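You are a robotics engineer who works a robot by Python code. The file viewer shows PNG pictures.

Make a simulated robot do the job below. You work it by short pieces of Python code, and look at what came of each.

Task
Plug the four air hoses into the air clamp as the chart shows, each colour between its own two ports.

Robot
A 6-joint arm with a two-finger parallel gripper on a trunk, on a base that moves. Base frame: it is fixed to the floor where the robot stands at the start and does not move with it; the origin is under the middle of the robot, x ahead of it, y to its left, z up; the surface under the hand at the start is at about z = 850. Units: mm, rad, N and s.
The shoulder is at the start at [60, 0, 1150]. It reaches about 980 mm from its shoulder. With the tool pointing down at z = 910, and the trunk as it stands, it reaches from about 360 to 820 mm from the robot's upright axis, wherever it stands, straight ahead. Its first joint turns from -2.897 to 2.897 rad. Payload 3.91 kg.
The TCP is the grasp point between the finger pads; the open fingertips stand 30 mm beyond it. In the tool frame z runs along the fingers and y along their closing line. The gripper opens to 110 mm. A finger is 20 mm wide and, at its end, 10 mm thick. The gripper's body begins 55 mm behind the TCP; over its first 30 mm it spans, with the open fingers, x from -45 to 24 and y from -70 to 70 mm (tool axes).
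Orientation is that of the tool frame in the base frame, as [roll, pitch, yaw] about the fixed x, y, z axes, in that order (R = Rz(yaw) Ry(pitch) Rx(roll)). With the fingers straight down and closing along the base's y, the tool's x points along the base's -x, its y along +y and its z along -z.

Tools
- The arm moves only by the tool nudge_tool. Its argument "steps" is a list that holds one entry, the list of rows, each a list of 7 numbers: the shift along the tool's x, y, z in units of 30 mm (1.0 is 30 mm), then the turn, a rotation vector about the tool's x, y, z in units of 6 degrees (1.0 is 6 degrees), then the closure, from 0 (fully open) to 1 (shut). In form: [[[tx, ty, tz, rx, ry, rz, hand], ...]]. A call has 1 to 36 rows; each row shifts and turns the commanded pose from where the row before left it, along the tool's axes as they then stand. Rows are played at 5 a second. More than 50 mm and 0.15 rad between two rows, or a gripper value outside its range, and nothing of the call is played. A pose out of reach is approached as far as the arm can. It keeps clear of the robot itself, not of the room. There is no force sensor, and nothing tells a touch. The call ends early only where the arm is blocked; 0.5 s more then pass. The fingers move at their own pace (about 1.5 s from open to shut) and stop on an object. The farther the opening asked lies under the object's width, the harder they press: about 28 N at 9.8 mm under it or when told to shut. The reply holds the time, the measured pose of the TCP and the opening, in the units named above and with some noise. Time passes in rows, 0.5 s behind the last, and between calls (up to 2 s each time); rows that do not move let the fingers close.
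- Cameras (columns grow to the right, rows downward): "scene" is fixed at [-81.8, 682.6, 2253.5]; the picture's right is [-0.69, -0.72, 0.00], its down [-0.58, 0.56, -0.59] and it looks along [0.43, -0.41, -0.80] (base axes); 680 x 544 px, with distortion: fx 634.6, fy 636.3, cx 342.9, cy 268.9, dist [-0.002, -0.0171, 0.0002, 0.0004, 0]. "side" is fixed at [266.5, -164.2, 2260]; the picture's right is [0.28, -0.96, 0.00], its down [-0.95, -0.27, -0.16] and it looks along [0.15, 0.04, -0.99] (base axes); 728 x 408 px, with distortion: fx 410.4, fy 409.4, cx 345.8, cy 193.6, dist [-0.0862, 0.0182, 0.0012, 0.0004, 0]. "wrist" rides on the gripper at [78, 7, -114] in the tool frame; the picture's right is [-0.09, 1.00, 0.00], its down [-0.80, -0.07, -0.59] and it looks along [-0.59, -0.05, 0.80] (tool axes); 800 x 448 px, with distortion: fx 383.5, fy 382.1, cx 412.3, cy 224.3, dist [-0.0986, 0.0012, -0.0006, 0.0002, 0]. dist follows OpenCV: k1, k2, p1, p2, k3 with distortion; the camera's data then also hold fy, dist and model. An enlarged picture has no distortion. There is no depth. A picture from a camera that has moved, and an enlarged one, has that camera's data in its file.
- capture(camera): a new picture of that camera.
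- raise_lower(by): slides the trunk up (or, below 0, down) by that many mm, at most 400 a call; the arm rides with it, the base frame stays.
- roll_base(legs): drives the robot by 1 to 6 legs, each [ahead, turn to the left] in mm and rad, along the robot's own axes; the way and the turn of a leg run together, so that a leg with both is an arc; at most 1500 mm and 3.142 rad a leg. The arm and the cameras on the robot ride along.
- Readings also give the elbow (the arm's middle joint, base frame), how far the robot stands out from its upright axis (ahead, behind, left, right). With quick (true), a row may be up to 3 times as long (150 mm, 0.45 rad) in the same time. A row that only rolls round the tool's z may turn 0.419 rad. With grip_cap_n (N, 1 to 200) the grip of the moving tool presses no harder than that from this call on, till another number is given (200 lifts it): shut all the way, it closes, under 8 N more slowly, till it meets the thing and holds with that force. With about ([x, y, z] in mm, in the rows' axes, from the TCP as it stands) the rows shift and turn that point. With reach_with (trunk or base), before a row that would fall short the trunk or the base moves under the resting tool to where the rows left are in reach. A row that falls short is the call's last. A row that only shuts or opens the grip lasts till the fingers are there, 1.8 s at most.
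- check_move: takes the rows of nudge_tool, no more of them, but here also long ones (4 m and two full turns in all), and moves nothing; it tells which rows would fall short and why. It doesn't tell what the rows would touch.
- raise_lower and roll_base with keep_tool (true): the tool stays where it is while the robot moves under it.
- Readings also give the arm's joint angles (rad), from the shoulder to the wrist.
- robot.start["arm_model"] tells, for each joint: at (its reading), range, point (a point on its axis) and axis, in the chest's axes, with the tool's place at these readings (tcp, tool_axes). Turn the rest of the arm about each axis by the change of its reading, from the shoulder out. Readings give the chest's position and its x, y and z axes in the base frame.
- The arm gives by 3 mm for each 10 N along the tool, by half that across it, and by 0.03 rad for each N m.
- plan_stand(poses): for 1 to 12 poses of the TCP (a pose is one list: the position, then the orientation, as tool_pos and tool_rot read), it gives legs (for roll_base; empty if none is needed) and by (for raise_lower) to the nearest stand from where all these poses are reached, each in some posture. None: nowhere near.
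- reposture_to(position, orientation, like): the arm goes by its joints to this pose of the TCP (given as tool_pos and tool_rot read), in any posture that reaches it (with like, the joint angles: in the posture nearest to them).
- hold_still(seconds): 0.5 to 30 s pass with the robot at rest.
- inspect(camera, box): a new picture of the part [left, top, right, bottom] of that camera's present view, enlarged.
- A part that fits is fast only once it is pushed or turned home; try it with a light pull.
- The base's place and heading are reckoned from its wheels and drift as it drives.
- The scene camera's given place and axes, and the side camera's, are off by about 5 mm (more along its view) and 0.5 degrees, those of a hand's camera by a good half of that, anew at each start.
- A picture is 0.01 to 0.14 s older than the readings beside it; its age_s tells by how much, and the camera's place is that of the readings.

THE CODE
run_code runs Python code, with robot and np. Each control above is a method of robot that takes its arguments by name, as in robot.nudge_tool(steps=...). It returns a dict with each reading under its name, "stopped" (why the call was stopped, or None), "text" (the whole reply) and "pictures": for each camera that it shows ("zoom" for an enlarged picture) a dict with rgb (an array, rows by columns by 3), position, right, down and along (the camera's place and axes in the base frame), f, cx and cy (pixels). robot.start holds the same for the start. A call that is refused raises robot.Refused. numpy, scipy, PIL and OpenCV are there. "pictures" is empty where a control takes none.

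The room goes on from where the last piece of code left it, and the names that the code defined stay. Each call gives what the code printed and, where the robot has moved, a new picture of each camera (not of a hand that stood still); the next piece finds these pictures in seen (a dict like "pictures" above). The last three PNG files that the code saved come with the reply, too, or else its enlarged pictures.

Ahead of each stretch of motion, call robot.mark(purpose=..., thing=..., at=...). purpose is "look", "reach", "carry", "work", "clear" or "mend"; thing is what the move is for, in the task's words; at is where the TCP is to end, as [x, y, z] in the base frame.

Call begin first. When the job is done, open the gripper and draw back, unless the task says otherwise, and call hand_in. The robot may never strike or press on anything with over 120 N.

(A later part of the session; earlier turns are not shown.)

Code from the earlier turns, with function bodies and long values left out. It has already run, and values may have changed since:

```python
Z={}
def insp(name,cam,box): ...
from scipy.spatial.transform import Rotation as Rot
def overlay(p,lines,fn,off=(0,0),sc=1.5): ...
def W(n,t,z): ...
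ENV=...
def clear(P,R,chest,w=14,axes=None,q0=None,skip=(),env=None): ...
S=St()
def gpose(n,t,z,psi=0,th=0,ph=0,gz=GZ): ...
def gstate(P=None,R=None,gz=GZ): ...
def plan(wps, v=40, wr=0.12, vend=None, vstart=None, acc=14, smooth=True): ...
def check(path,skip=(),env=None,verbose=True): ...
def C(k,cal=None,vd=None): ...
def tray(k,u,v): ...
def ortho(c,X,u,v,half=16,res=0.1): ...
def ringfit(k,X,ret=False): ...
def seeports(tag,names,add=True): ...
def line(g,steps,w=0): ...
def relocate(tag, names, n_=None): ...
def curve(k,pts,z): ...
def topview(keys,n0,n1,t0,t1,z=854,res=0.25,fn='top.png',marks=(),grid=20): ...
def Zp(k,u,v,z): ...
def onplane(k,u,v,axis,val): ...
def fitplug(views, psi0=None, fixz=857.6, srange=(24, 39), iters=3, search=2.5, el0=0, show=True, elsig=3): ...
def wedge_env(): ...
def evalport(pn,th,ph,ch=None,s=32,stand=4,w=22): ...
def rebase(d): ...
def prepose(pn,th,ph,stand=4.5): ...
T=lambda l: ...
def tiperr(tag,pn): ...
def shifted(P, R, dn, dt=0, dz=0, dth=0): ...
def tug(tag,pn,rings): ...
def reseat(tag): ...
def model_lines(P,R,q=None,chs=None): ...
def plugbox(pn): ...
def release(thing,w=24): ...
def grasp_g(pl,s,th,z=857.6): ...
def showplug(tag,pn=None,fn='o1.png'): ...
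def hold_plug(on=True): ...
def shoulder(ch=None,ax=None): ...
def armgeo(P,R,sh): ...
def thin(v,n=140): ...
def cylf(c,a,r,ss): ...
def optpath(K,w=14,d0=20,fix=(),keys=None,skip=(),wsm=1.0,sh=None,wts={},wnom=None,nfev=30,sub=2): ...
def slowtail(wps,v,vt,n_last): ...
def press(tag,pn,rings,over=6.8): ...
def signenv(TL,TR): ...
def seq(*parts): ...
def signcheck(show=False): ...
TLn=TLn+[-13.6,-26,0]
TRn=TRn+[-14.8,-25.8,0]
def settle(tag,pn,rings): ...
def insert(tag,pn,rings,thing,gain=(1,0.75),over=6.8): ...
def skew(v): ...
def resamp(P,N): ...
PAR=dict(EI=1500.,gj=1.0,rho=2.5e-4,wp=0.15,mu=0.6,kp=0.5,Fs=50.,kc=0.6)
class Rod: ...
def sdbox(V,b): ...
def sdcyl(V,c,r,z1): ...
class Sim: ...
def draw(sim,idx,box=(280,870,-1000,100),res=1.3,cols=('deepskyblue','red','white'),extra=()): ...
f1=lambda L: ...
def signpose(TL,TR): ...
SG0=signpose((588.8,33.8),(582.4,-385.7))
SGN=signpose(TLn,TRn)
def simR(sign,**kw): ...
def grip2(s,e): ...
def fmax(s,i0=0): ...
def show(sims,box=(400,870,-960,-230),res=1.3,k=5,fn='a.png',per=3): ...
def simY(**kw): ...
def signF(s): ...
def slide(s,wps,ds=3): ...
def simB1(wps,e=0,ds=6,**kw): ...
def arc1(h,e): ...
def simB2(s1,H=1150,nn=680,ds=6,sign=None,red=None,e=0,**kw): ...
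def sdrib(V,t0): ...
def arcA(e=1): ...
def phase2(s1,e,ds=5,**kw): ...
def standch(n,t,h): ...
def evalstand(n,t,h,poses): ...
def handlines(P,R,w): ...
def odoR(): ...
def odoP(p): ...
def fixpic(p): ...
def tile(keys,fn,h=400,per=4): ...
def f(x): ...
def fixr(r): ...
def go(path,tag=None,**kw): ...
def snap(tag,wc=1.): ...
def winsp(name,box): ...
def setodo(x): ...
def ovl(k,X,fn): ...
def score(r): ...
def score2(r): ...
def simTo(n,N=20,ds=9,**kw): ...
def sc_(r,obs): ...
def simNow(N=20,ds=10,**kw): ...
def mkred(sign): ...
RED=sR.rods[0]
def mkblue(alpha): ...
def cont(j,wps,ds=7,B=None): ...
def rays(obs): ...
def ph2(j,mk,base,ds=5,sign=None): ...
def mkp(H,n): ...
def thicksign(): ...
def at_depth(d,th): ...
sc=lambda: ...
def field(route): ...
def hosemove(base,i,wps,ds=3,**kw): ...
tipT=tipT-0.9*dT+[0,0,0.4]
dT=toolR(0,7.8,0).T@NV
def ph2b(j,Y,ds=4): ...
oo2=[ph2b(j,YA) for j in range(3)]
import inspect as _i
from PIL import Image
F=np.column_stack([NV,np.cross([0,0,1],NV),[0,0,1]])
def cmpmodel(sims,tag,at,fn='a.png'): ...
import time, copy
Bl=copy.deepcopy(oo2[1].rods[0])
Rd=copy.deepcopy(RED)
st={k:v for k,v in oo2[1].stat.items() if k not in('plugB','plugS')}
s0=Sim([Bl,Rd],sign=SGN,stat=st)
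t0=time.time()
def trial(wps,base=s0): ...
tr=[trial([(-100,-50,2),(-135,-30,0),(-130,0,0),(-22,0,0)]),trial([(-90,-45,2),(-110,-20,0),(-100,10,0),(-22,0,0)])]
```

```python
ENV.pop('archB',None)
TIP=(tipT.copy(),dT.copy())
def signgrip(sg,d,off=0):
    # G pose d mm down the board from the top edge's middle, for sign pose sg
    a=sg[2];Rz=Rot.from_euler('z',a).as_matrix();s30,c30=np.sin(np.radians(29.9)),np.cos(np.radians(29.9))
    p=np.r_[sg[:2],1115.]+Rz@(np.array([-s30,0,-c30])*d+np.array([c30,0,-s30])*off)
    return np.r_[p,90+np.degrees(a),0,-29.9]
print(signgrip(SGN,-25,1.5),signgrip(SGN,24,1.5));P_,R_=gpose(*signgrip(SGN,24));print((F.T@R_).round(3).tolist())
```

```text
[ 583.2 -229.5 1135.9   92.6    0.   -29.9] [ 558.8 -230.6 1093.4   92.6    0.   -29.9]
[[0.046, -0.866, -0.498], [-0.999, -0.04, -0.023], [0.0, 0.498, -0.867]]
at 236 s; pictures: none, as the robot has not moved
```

```python
hold_plug(False)
ENV.update(signenv(TLn[:2],TRn[:2]));thicksign()
gs=gstate(*S.seat);print(gs)
gpre=signgrip(SGN,-22,1.5)
K=[[gs[0],gs[1],925,0,gs[4],0],[642,8,985,8,8,-1],[636,10,1050,24,8,-5],[628,-8,1115,44,6,-12],[618,-65,1160,64,4,-20],[604,-145,1172,81,1,-26],[592,-208,1156,90,0,-29],gpre]
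keys=['sign','signT','chart','valve','btn1','btn2','post']
YS=optpath(K,w=30,d0=28,keys=keys,wts={},sub=2)
ws=[24,26,30,34,38,40,40,40]
```

```text
[644.4   1.9 891.2   0.1   7.8  -0. ]
[644.4   1.9 925.    0.    7.8   0. ] [(11.4, 'finger', 'valve'), (20.4, 'cam', 'sign'), (20.4, 'cam', 'signT')] 727
[641.9   7.1 979.    8.2   8.5   6.1] [(29.0, 'cam', 'sign'), (29.0, 'cam', 'signT'), (35.9, 'wrist', 'chart')] 748
[ 638.7   -3.8 1029.2   19.     8.5    6.7] [(49.7, 'wrist', 'chart'), (53.2, 'cam', 'signT'), (54.7, 'body', 'chart')] 744
[ 634.   -31.1 1072.7   31.9    7.8    3.2] [(51.4, 'finger', 'signT'), (51.4, 'finger', 'sign'), (56.8, 'body', 'signT')] 723
[ 627.1  -73.  1106.5   46.2    6.6   -3.3] [(36.8, 'finger', 'sign'), (36.8, 'finger', 'signT'), (58.2, 'body', 'chart')] 697
[ 616.7 -124.  1128.7   61.4    4.8  -11.7] [(27.0, 'finger', 'signT'), (27.0, 'finger', 'sign'), (54.9, 'body', 'chart')] 679
[ 601.9 -177.4 1137.6   76.9    2.6  -20.8] [(27.5, 'finger', 'signT'), (28.3, 'finger', 'sign'), (53.8, 'body', 'chart')] 670
[ 581.8 -229.5 1133.3   92.6    0.   -29.9] [(16.9, 'finger', 'signT'), (21.0, 'finger', 'sign'), (63.1, 'body', 'chart')] 661
at 236 s; pictures: none, as the robot has not moved
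```

```python
sv=(S.P,S.R,S.w);S.P,S.R,S.w=(*S.seat,24)
PS=plan([list(y)+[w] for y,w in zip(YS,ws)],v=36,wr=0.13)
S.P,S.R,S.w=sv
o=check(PS)
if min(v[0][0] for v in o)>1.5:
    release("blue hose",24)
    robot.mark(purpose="mend",thing="TOOL SETTING sign that the hoses pushed aside",at=gpose(*signgrip(SGN,24,1.5))[0].round().tolist())
    go(PS)
    snap('sg0');Image.fromarray(Z['sg0']['rgb']).resize((1600,896),Image.LANCZOS).save('a.png');signcheck()
```

```text
18 rows [((8.4, 0), ('finger', 'valve')), ((14.7, 0), ('finger', 'plugB')), ((16.1, 0), ('finger', 'plugP')), ((16.9, 17), ('finger', 'signT')), ((19.5, 1), ('cam', 'sign')), ((19.5, 1), ('cam', 'signT')), ((20.1, 0), ('finger', 'hoseR'))] q end [-0.54, 0.67, 0.0, 1.29, 0.15, 1.68, -1.29]
t 236.4 cmd [644.4   1.9 891.2   0.1   7.8  -0. ] meas [645.4   1.8 892.3   0.1   7.7  -0. ] w 23.3 chest [  98.7 -421.  1149.2] q [-48.  68.   0.  50.   5.  68.  35.]
t 240.3 cmd [ 581.8 -229.5 1133.3   92.6   -0.   -29.9] meas [ 580.1 -227.  1134.    92.8   -0.3  -29.9] w 39.6 chest [  98.7 -420.8 1149.2] q [-31.  39.   0.  74.   9.  96. -74.]
cam-derived [ 582.  -227.6 1133.    92.8   -0.1  -29.9] fused [ 581.3 -228.  1133.4   92.8   -0.1  -29.9]
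sign shift [([-0.4, -0.3], 0.99), ([22.8, 22.3], 0.33), ([-0.3, -0.2], 1.0)]
at 240 s; pictures: scene, wrist, side, a.png
```

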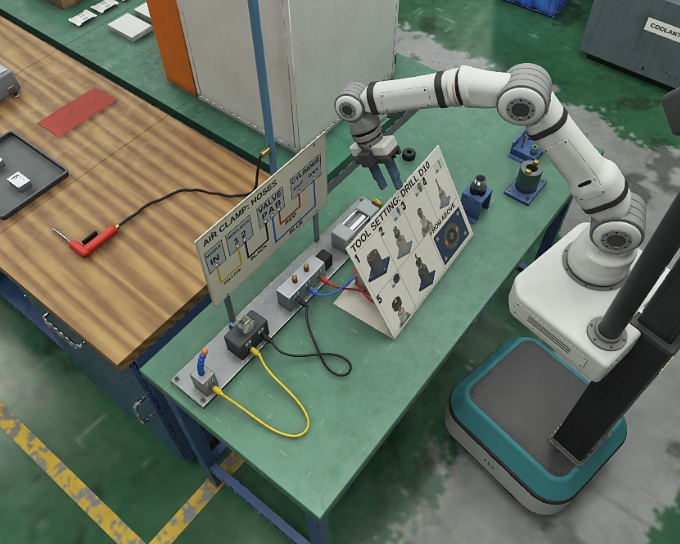

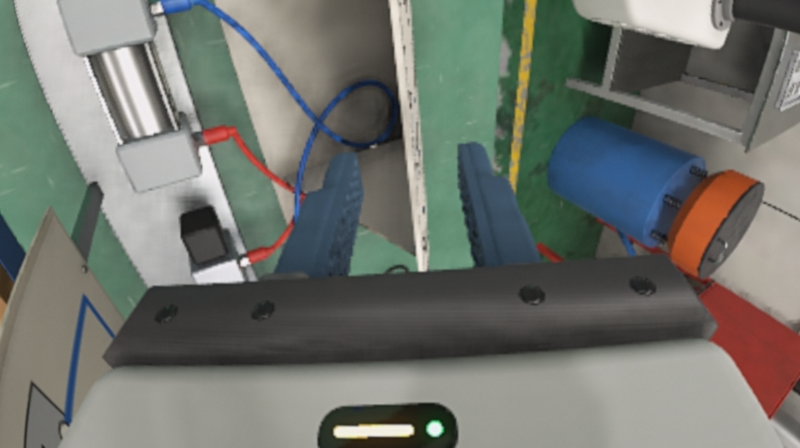

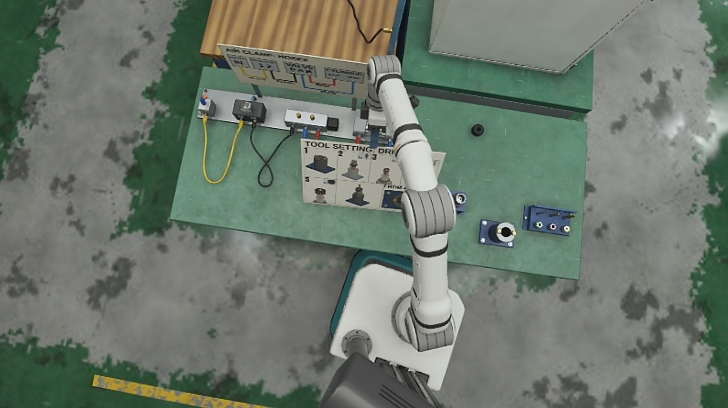

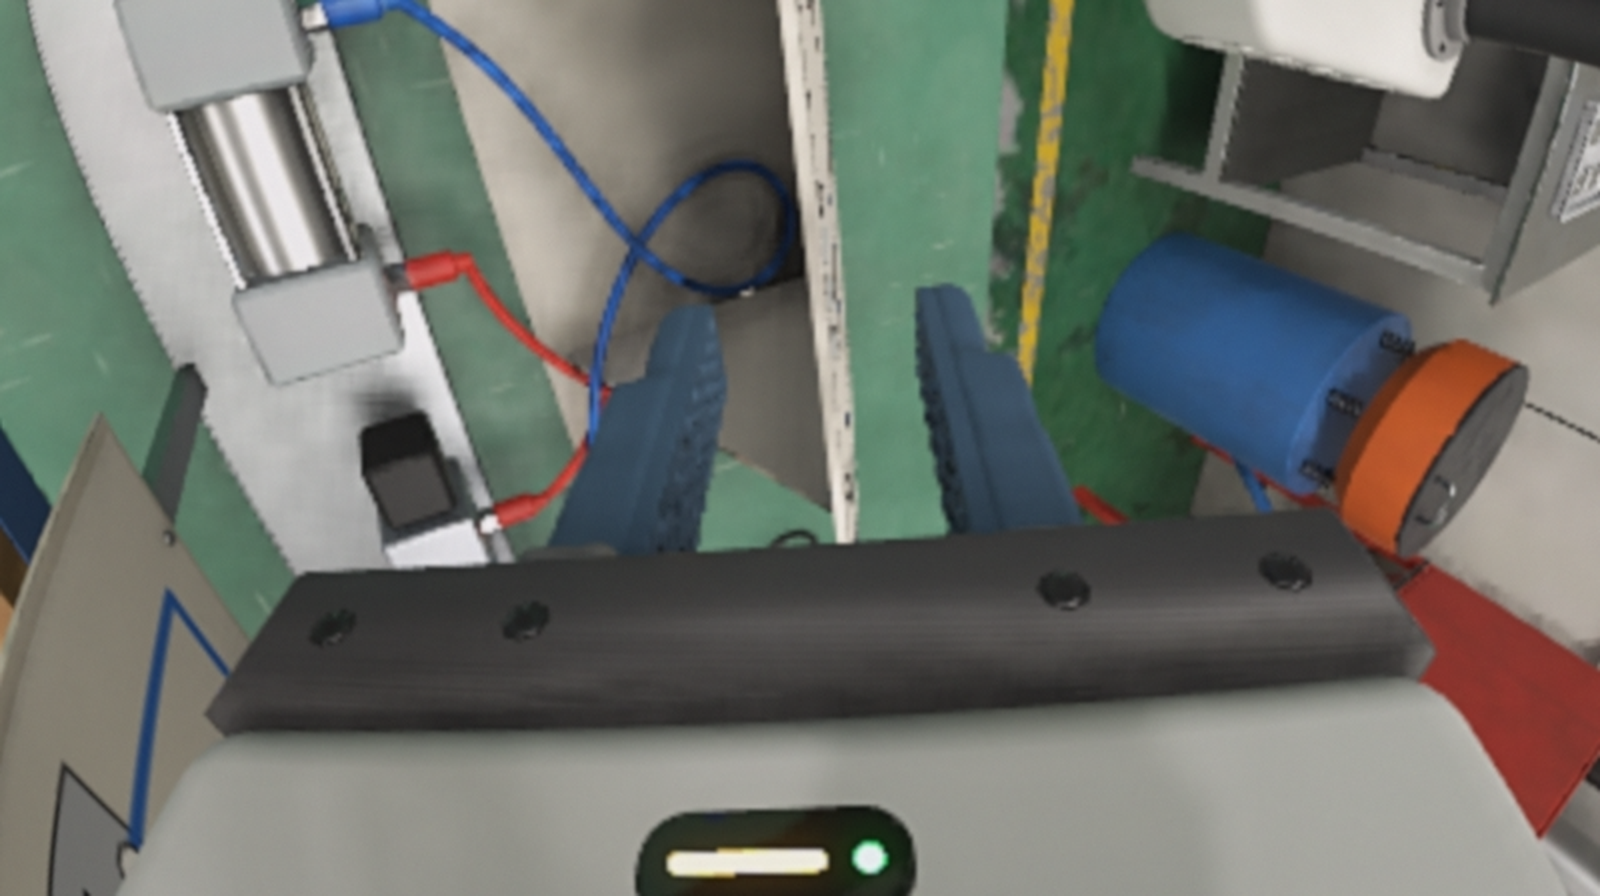

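```python
winsp('sg0a',[330,0,500,280]);winsp('sg0b',[130,0,250,60]);winsp('sg0c',[170,105,290,175]);winsp('sg0d',[215,220,335,290])
def signlines(sg):
    Rz=Rot.from_euler('z',sg[2]).as_matrix();m=lambda pts:np.array([W(*(np.r_[sg[:2],0]+Rz@np.array(p,float))) for p in pts])
    ts=np.linspace(-60,210,12)
    return [(m([(0,t,1115) for t in ts]),'red'),(m([(-151,t,852) for t in ts]),'cyan'),(m([(41,t,853.5) for t in ts]),'yellow'),(m([(32,128,853.5),(-151,128,853.5)]),'magenta'),(m([(32,128,853.5),(-31,128,1060)]),'magenta')]
overlay(C('sg0a'),signlines(SGN),'a.png',sc=2)
tile(['sg0b','sg0c','sg0d'],'b.png',per=2)
overlay(C('sg0'),signlines(SGN)+[(np.array([W(*x) for x in r_.X() ]),cl) for r_,cl in zip(s0.rods,('cyan','orange'))],'c.png',sc=2)
```

```text
b.png cell 800 448
at 240 s; pictures: a.png, b.png, c.png
```

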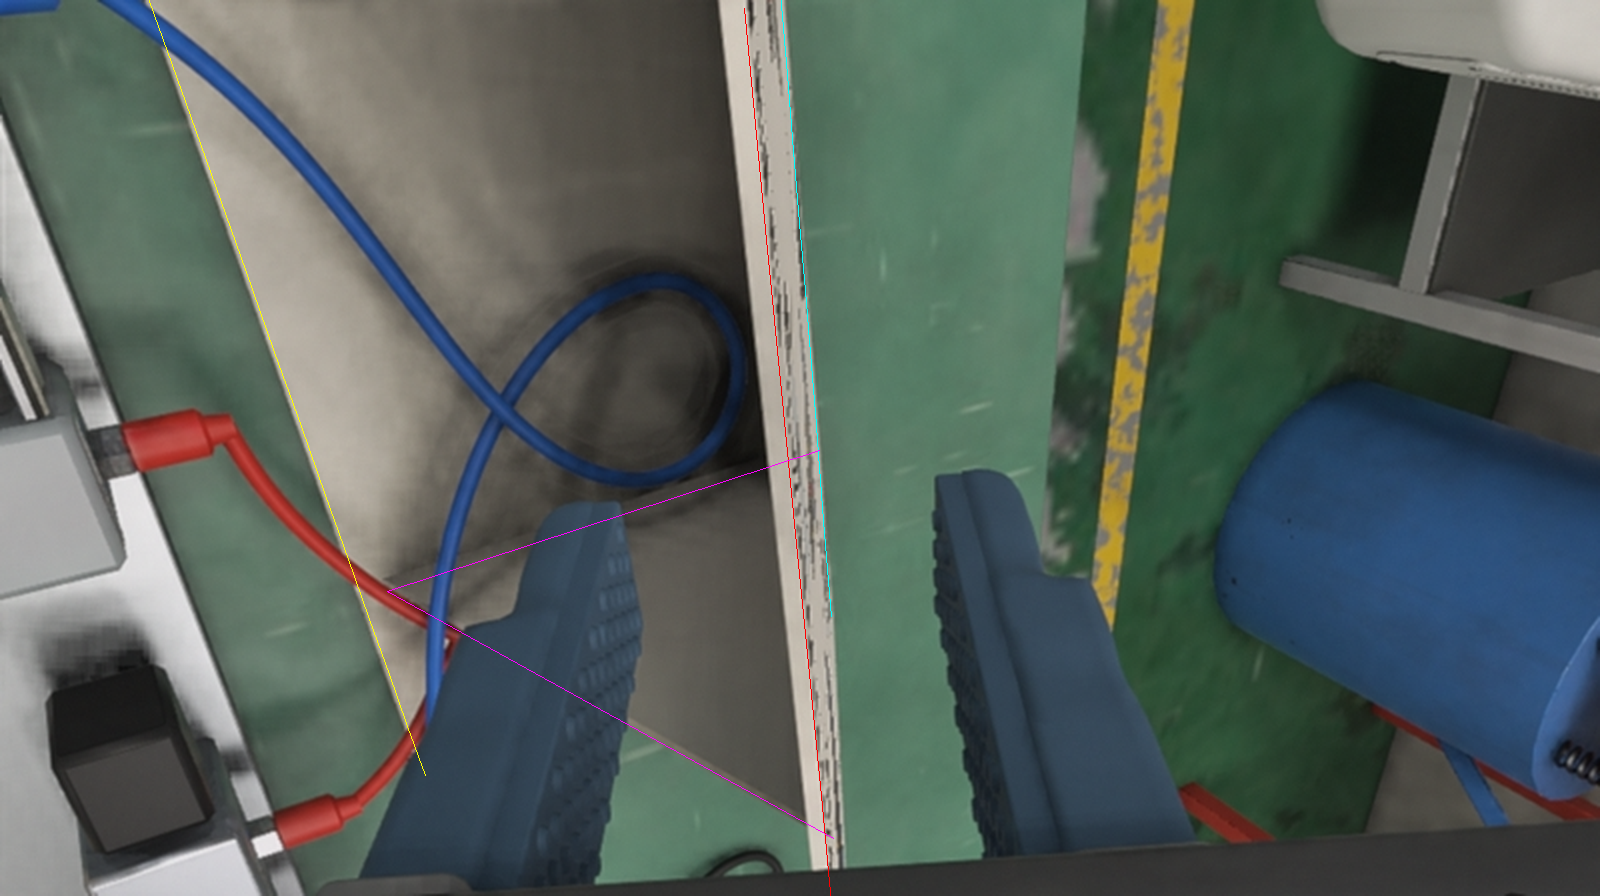

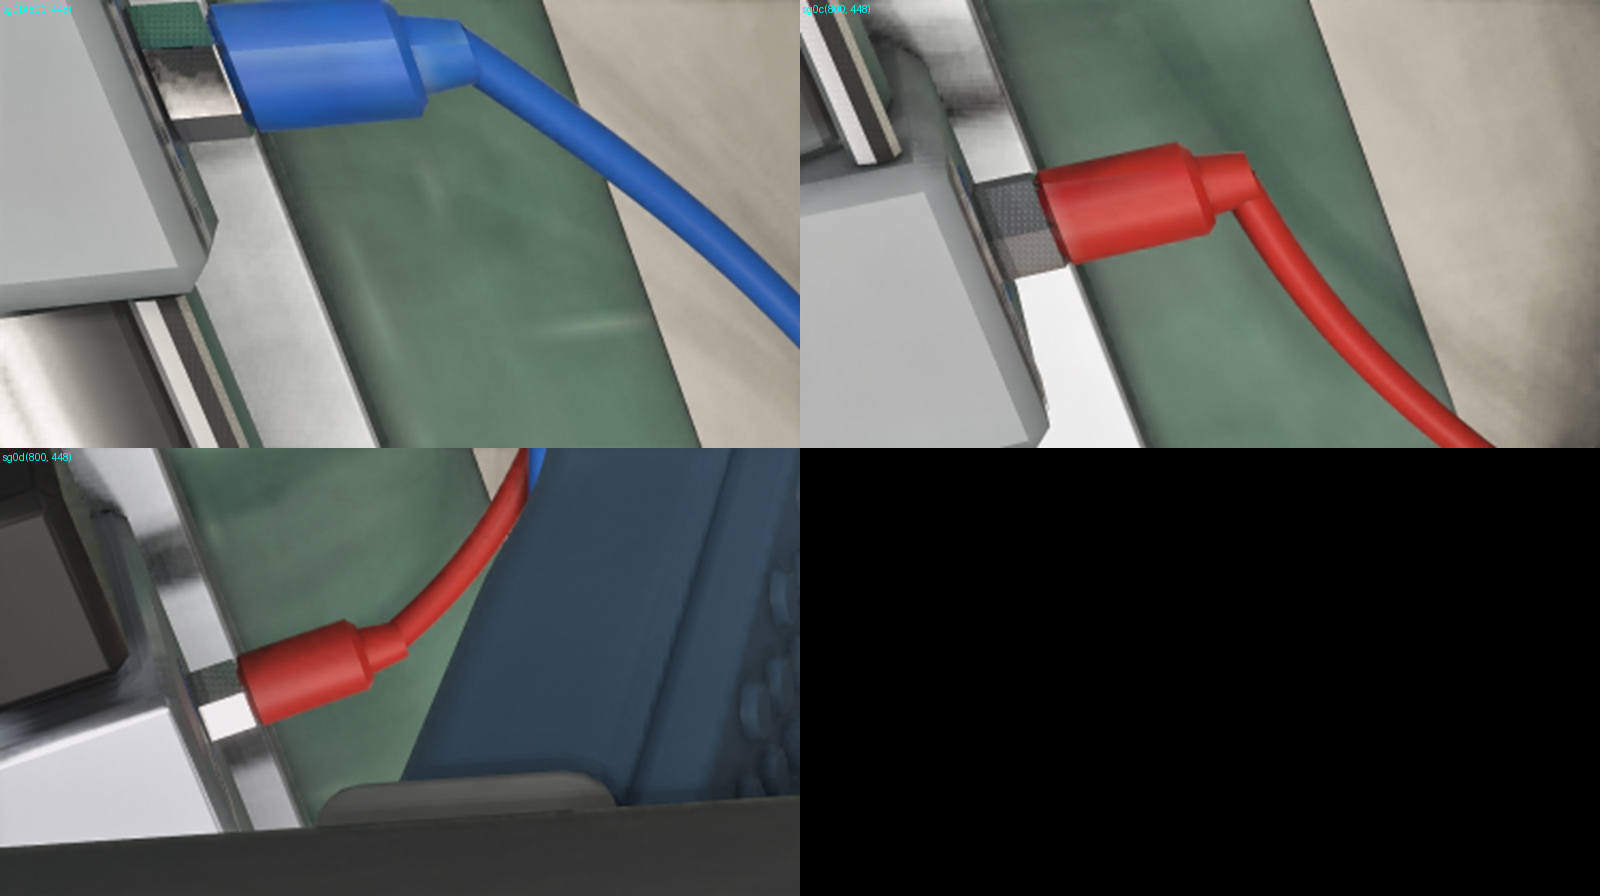

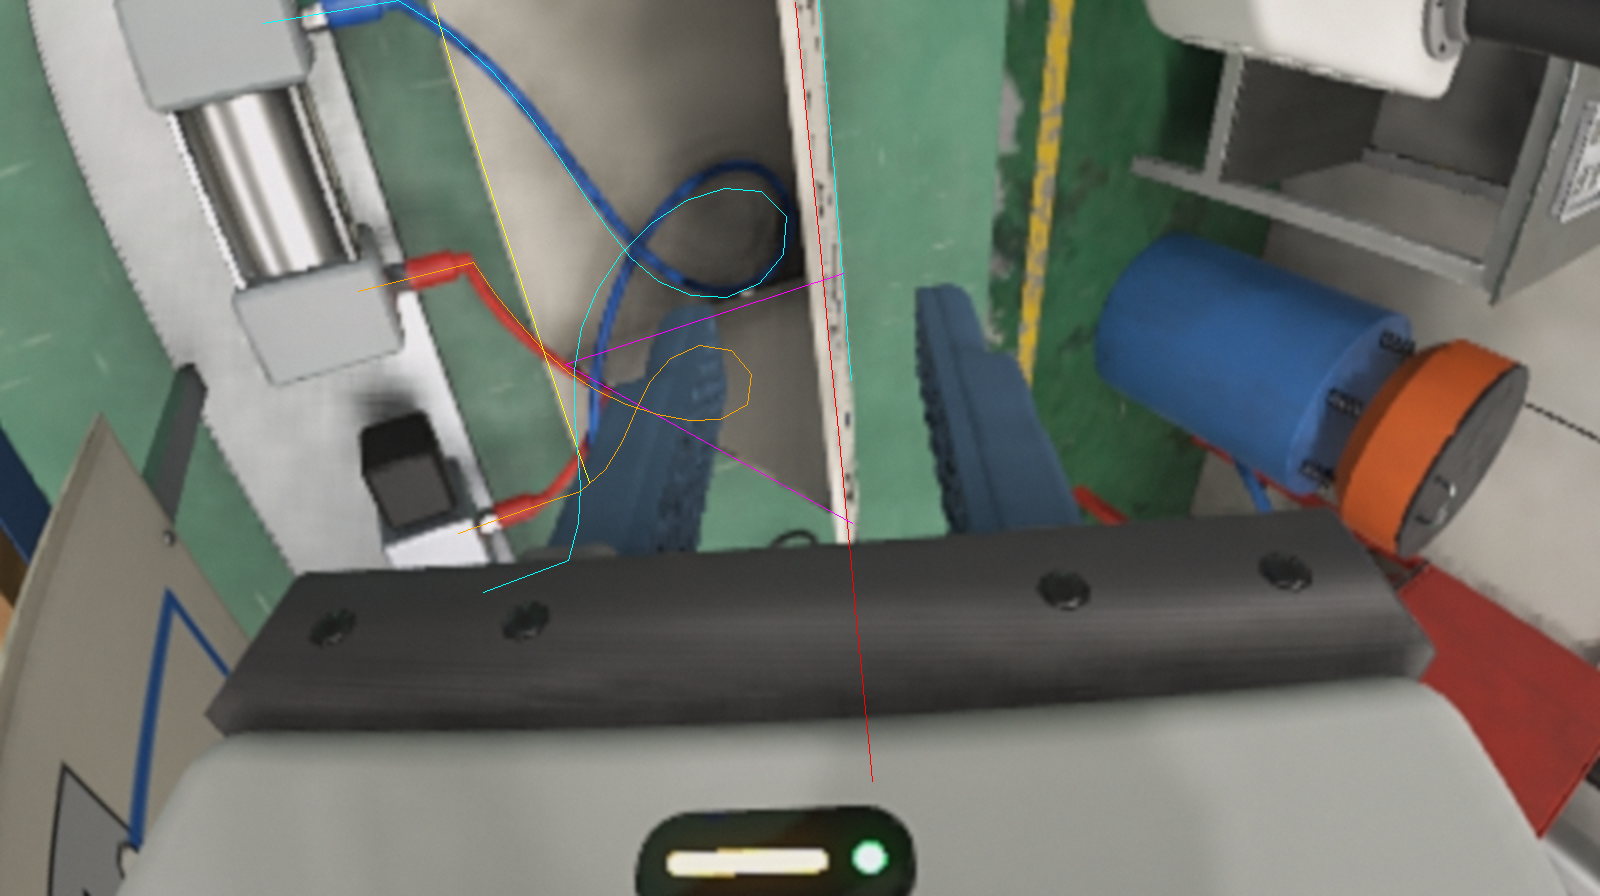

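```python
gg=signgrip(SGN,23,1.6)
p1=plan([list(gg)+[14]],v=16)
go(p1+[(p1[-1][0],p1[-1][1],0)])
snap('sg1');print(S.last['width'])
def sgw(a,b,deg,lift=3):
    g=signgrip(np.array(SG0)+[a,b,np.radians(deg)],23,1.6);g[2]+=lift;return list(g)+[0]
o0=np.array(SGN)-SG0;print(o0,np.degrees(o0[2]))
PP=plan([sgw(o0[0]-2,o0[1],np.degrees(o0[2]),3),sgw(-70,-53,2.5),sgw(-118,-49,1),sgw(-138,-40,0)],v=15)
check(PP,env={k:v for k,v in ENV.items() if k in('chart','table','holder')})
signcheck()
Image.fromarray(Z['sg1']['rgb']).resize((1600,896),Image.LANCZOS).save('a.png')
```

```text
t 242.2 cmd [ 559.4 -230.6 1094.3   92.6   -0.   -29.9] meas [ 557.9 -231.4 1095.2   92.8   -0.2  -30. ] w 2.9 chest [  98.6 -421.  1149.3] q [-32.  37.   0.  82.   9.  89. -74.]
cam-derived [ 558.8 -232.3 1093.5   92.9   -0.1  -29.9] fused [ 558.7 -231.4 1094.3   92.8   -0.1  -29.9]
2.9
[-16.1 -54.1   0.1] 3.5168753806401183
10 rows [((80.2, 0), ('wrist', 'chart')), ((81.9, 0), ('flange', 'chart')), ((94.6, 0), ('body', 'chart')), ((135.5, 0), ('cam', 'chart')), ((147.7, 0), ('fore', 'chart')), ((150.6, 0), ('finger', 'chart')), ((234.8, 7), ('finger', 'table'))] q end [-0.65, 0.41, 0.0, 1.84, 0.23, 1.37, -1.2]
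sign shift [([-0.2, -0.2], 0.99), ([22.7, 22.4], 0.34), ([-0.3, -0.2], 1.0)]
at 242 s; pictures: scene, wrist, side, a.png
```

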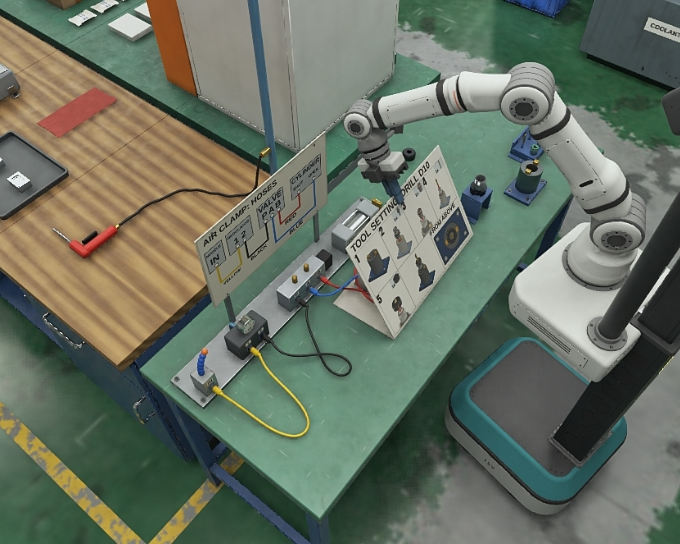

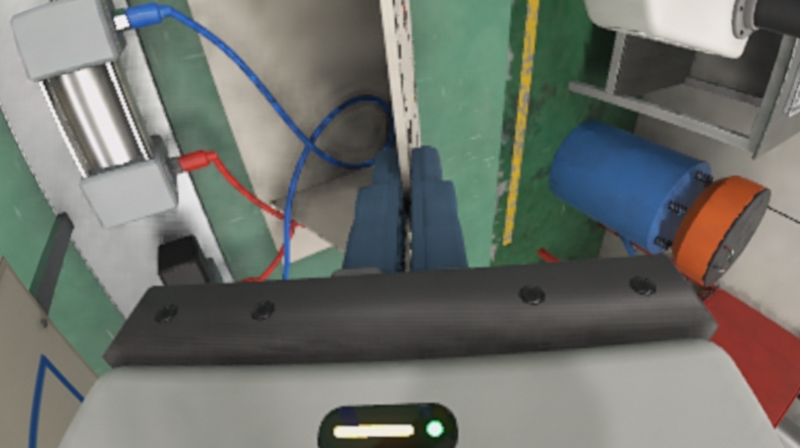

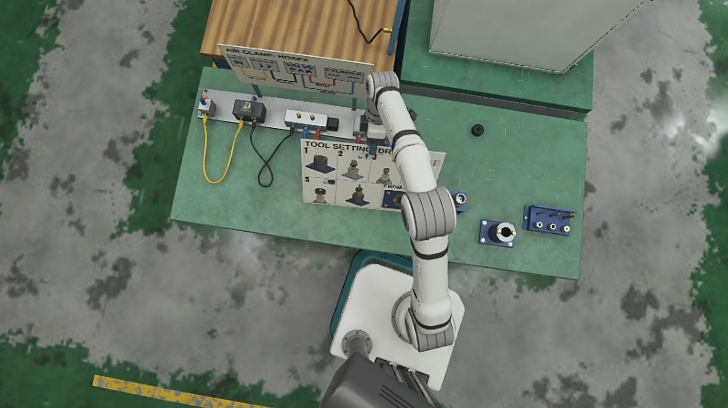

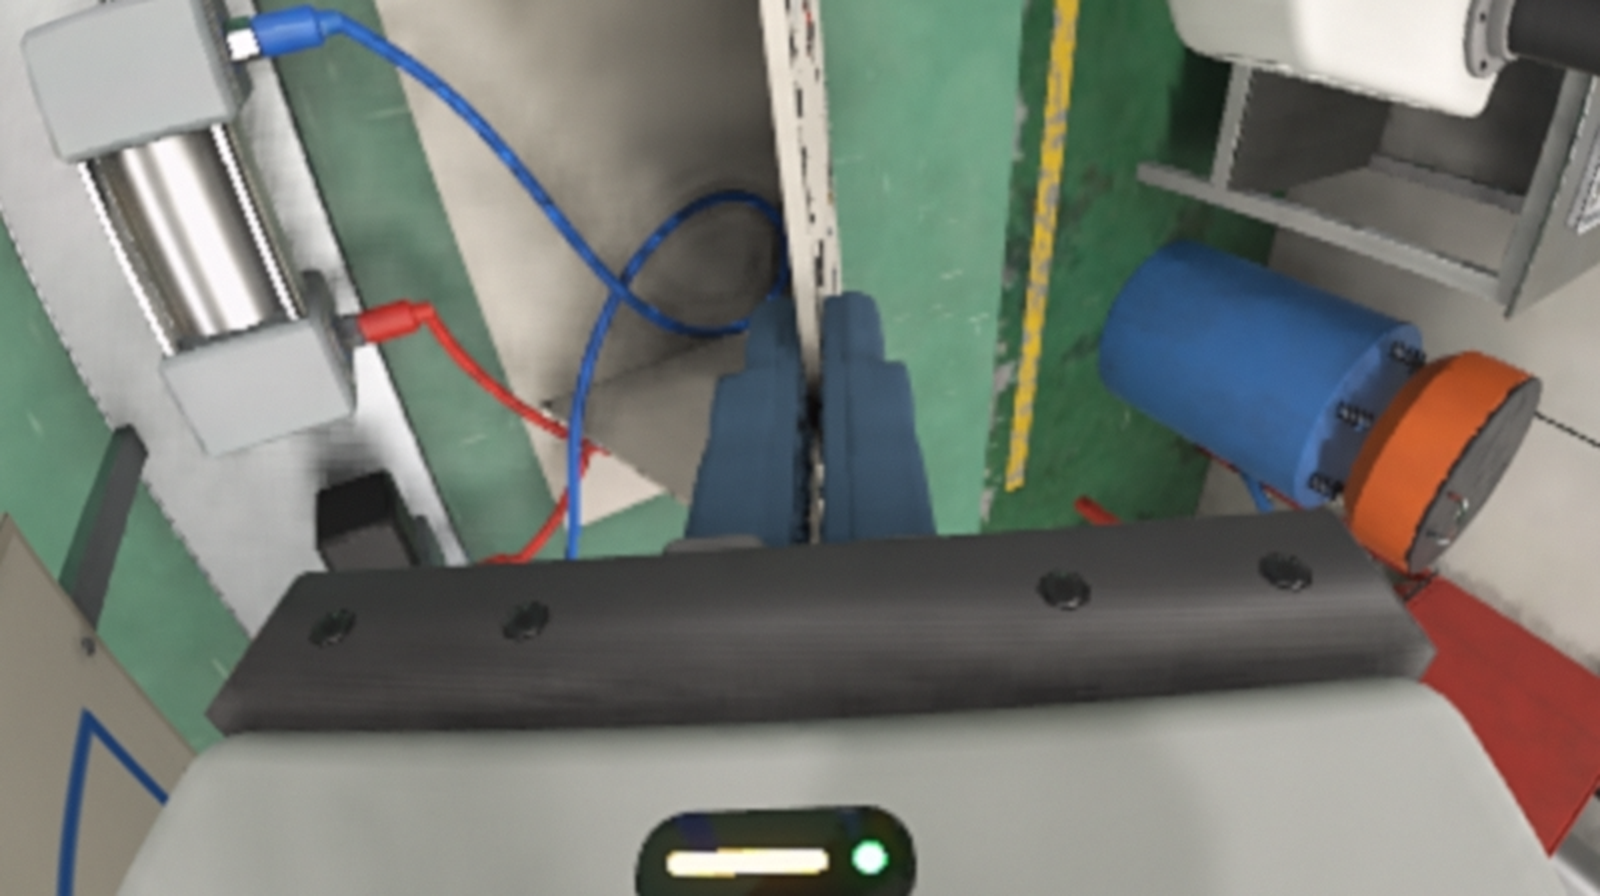

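```python
robot.mark(purpose="mend",thing="TOOL SETTING sign: free it from the red hose and set it back",at=gpose(*sgw(-20,0,0,0)[:6])[0].round().tolist())
go(PP)
snap('sg2');winsp('sg2a',[150,0,450,280])
sgp=np.array(SG0)+[-138,-40,0]
overlay(C('sg2a'),signlines(sgp),'a.png',sc=2)
insp('m1','scene',[280,235,420,375]);Image.fromarray(Z['m1']['rgb']).resize((1360,1088),Image.LANCZOS).save('b.png')
insp('m2','side',[280,100,450,220]);Image.fromarray(Z['m2']['rgb']).save('c.png')
```

```text
t 244.7 cmd [ 437.5 -215.8 1097.3   89.1   -0.   -29.9] meas [ 435.9 -214.  1097.6   89.3   -0.1  -29.9] w 2.9 chest [  98.6 -420.9 1149.2] q [-37.  24.   0. 105.  14.  78. -69.]
cam-derived [ 436.  -215.3 1097.5   89.5   -0.2  -29.9] fused [ 436.5 -215.  1097.4   89.3   -0.1  -29.9]
at 245 s; pictures: scene, wrist, side, a.png, b.png, c.png
```

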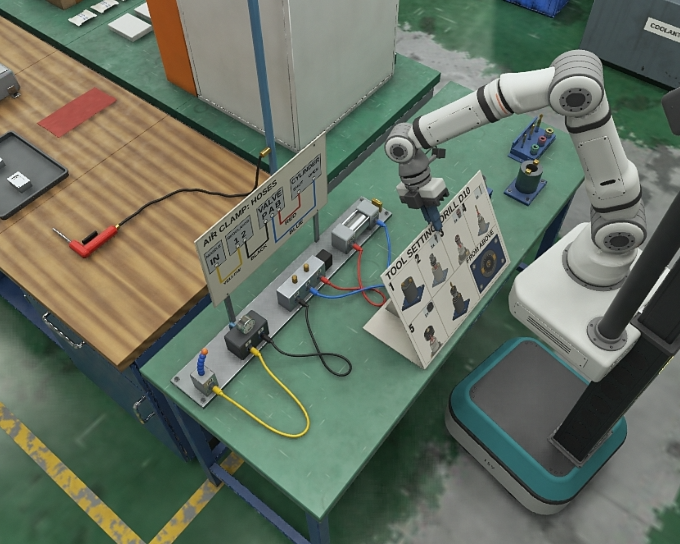

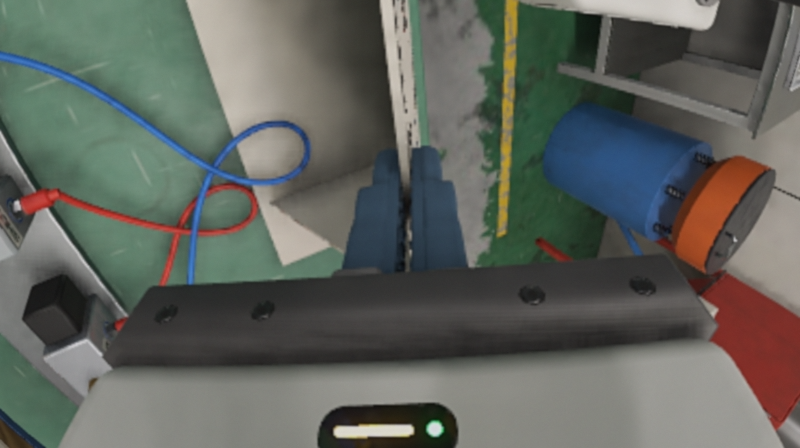

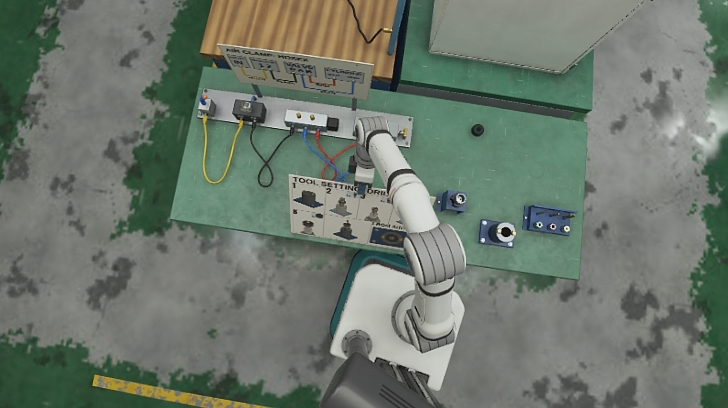

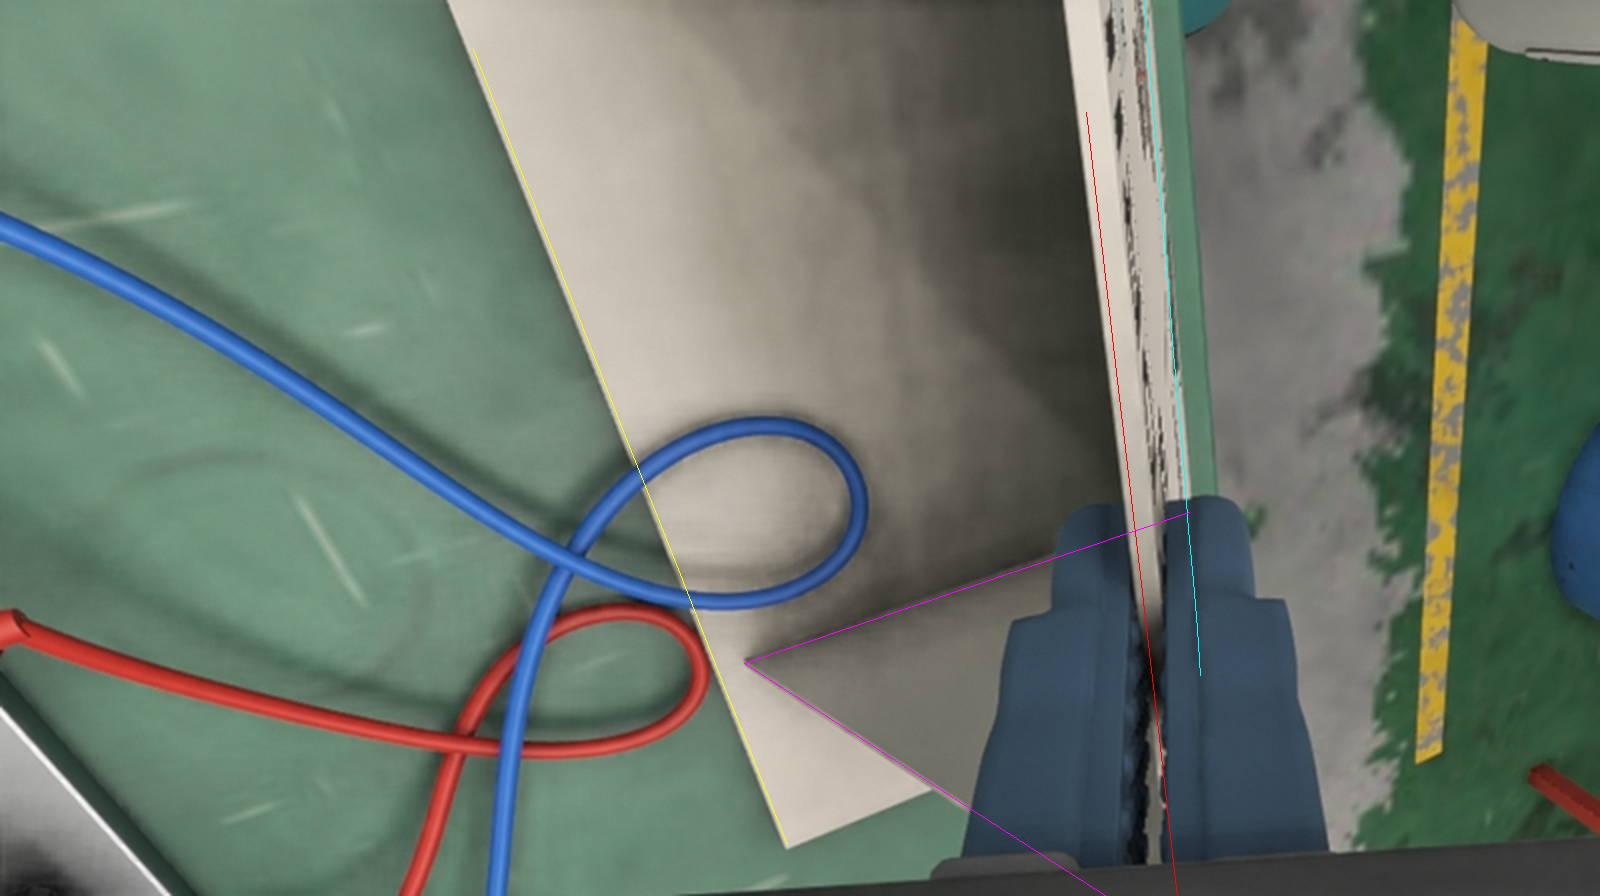

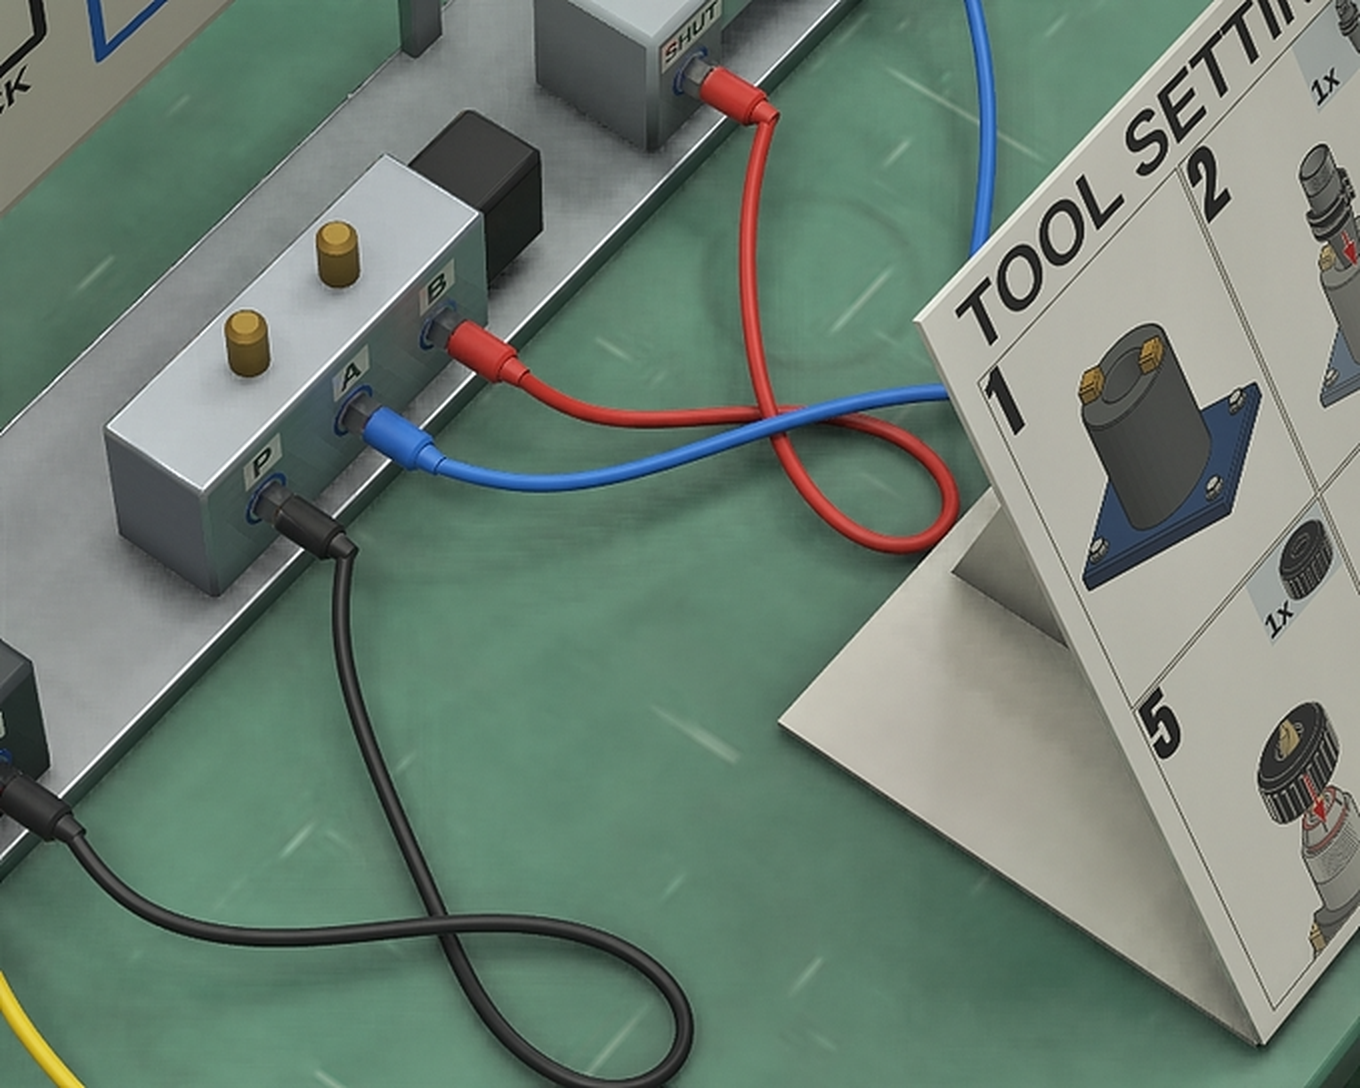

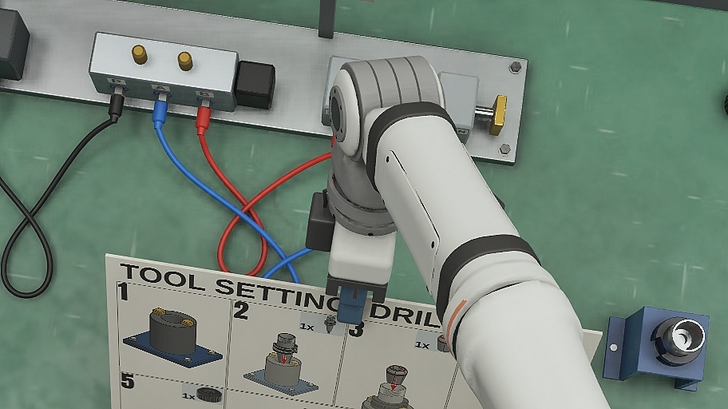

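```python
insp('r_s','scene',[350,262,400,312]);insp('r_d','side',[315,140,365,190]);winsp('r_w',[160,165,300,255])
for k,fn in (('r_s','a.png'),('r_d','b.png'),('r_w','c.png')):
    im=Image.fromarray(Z[k]['rgb']);print(k,im.size);im.resize((im.width*2,im.height*2),Image.LANCZOS).save(fn)
```

```text
r_s (680, 545)
r_d (728, 409)
r_w (800, 448)
at 245 s; pictures: a.png, b.png, c.png
```

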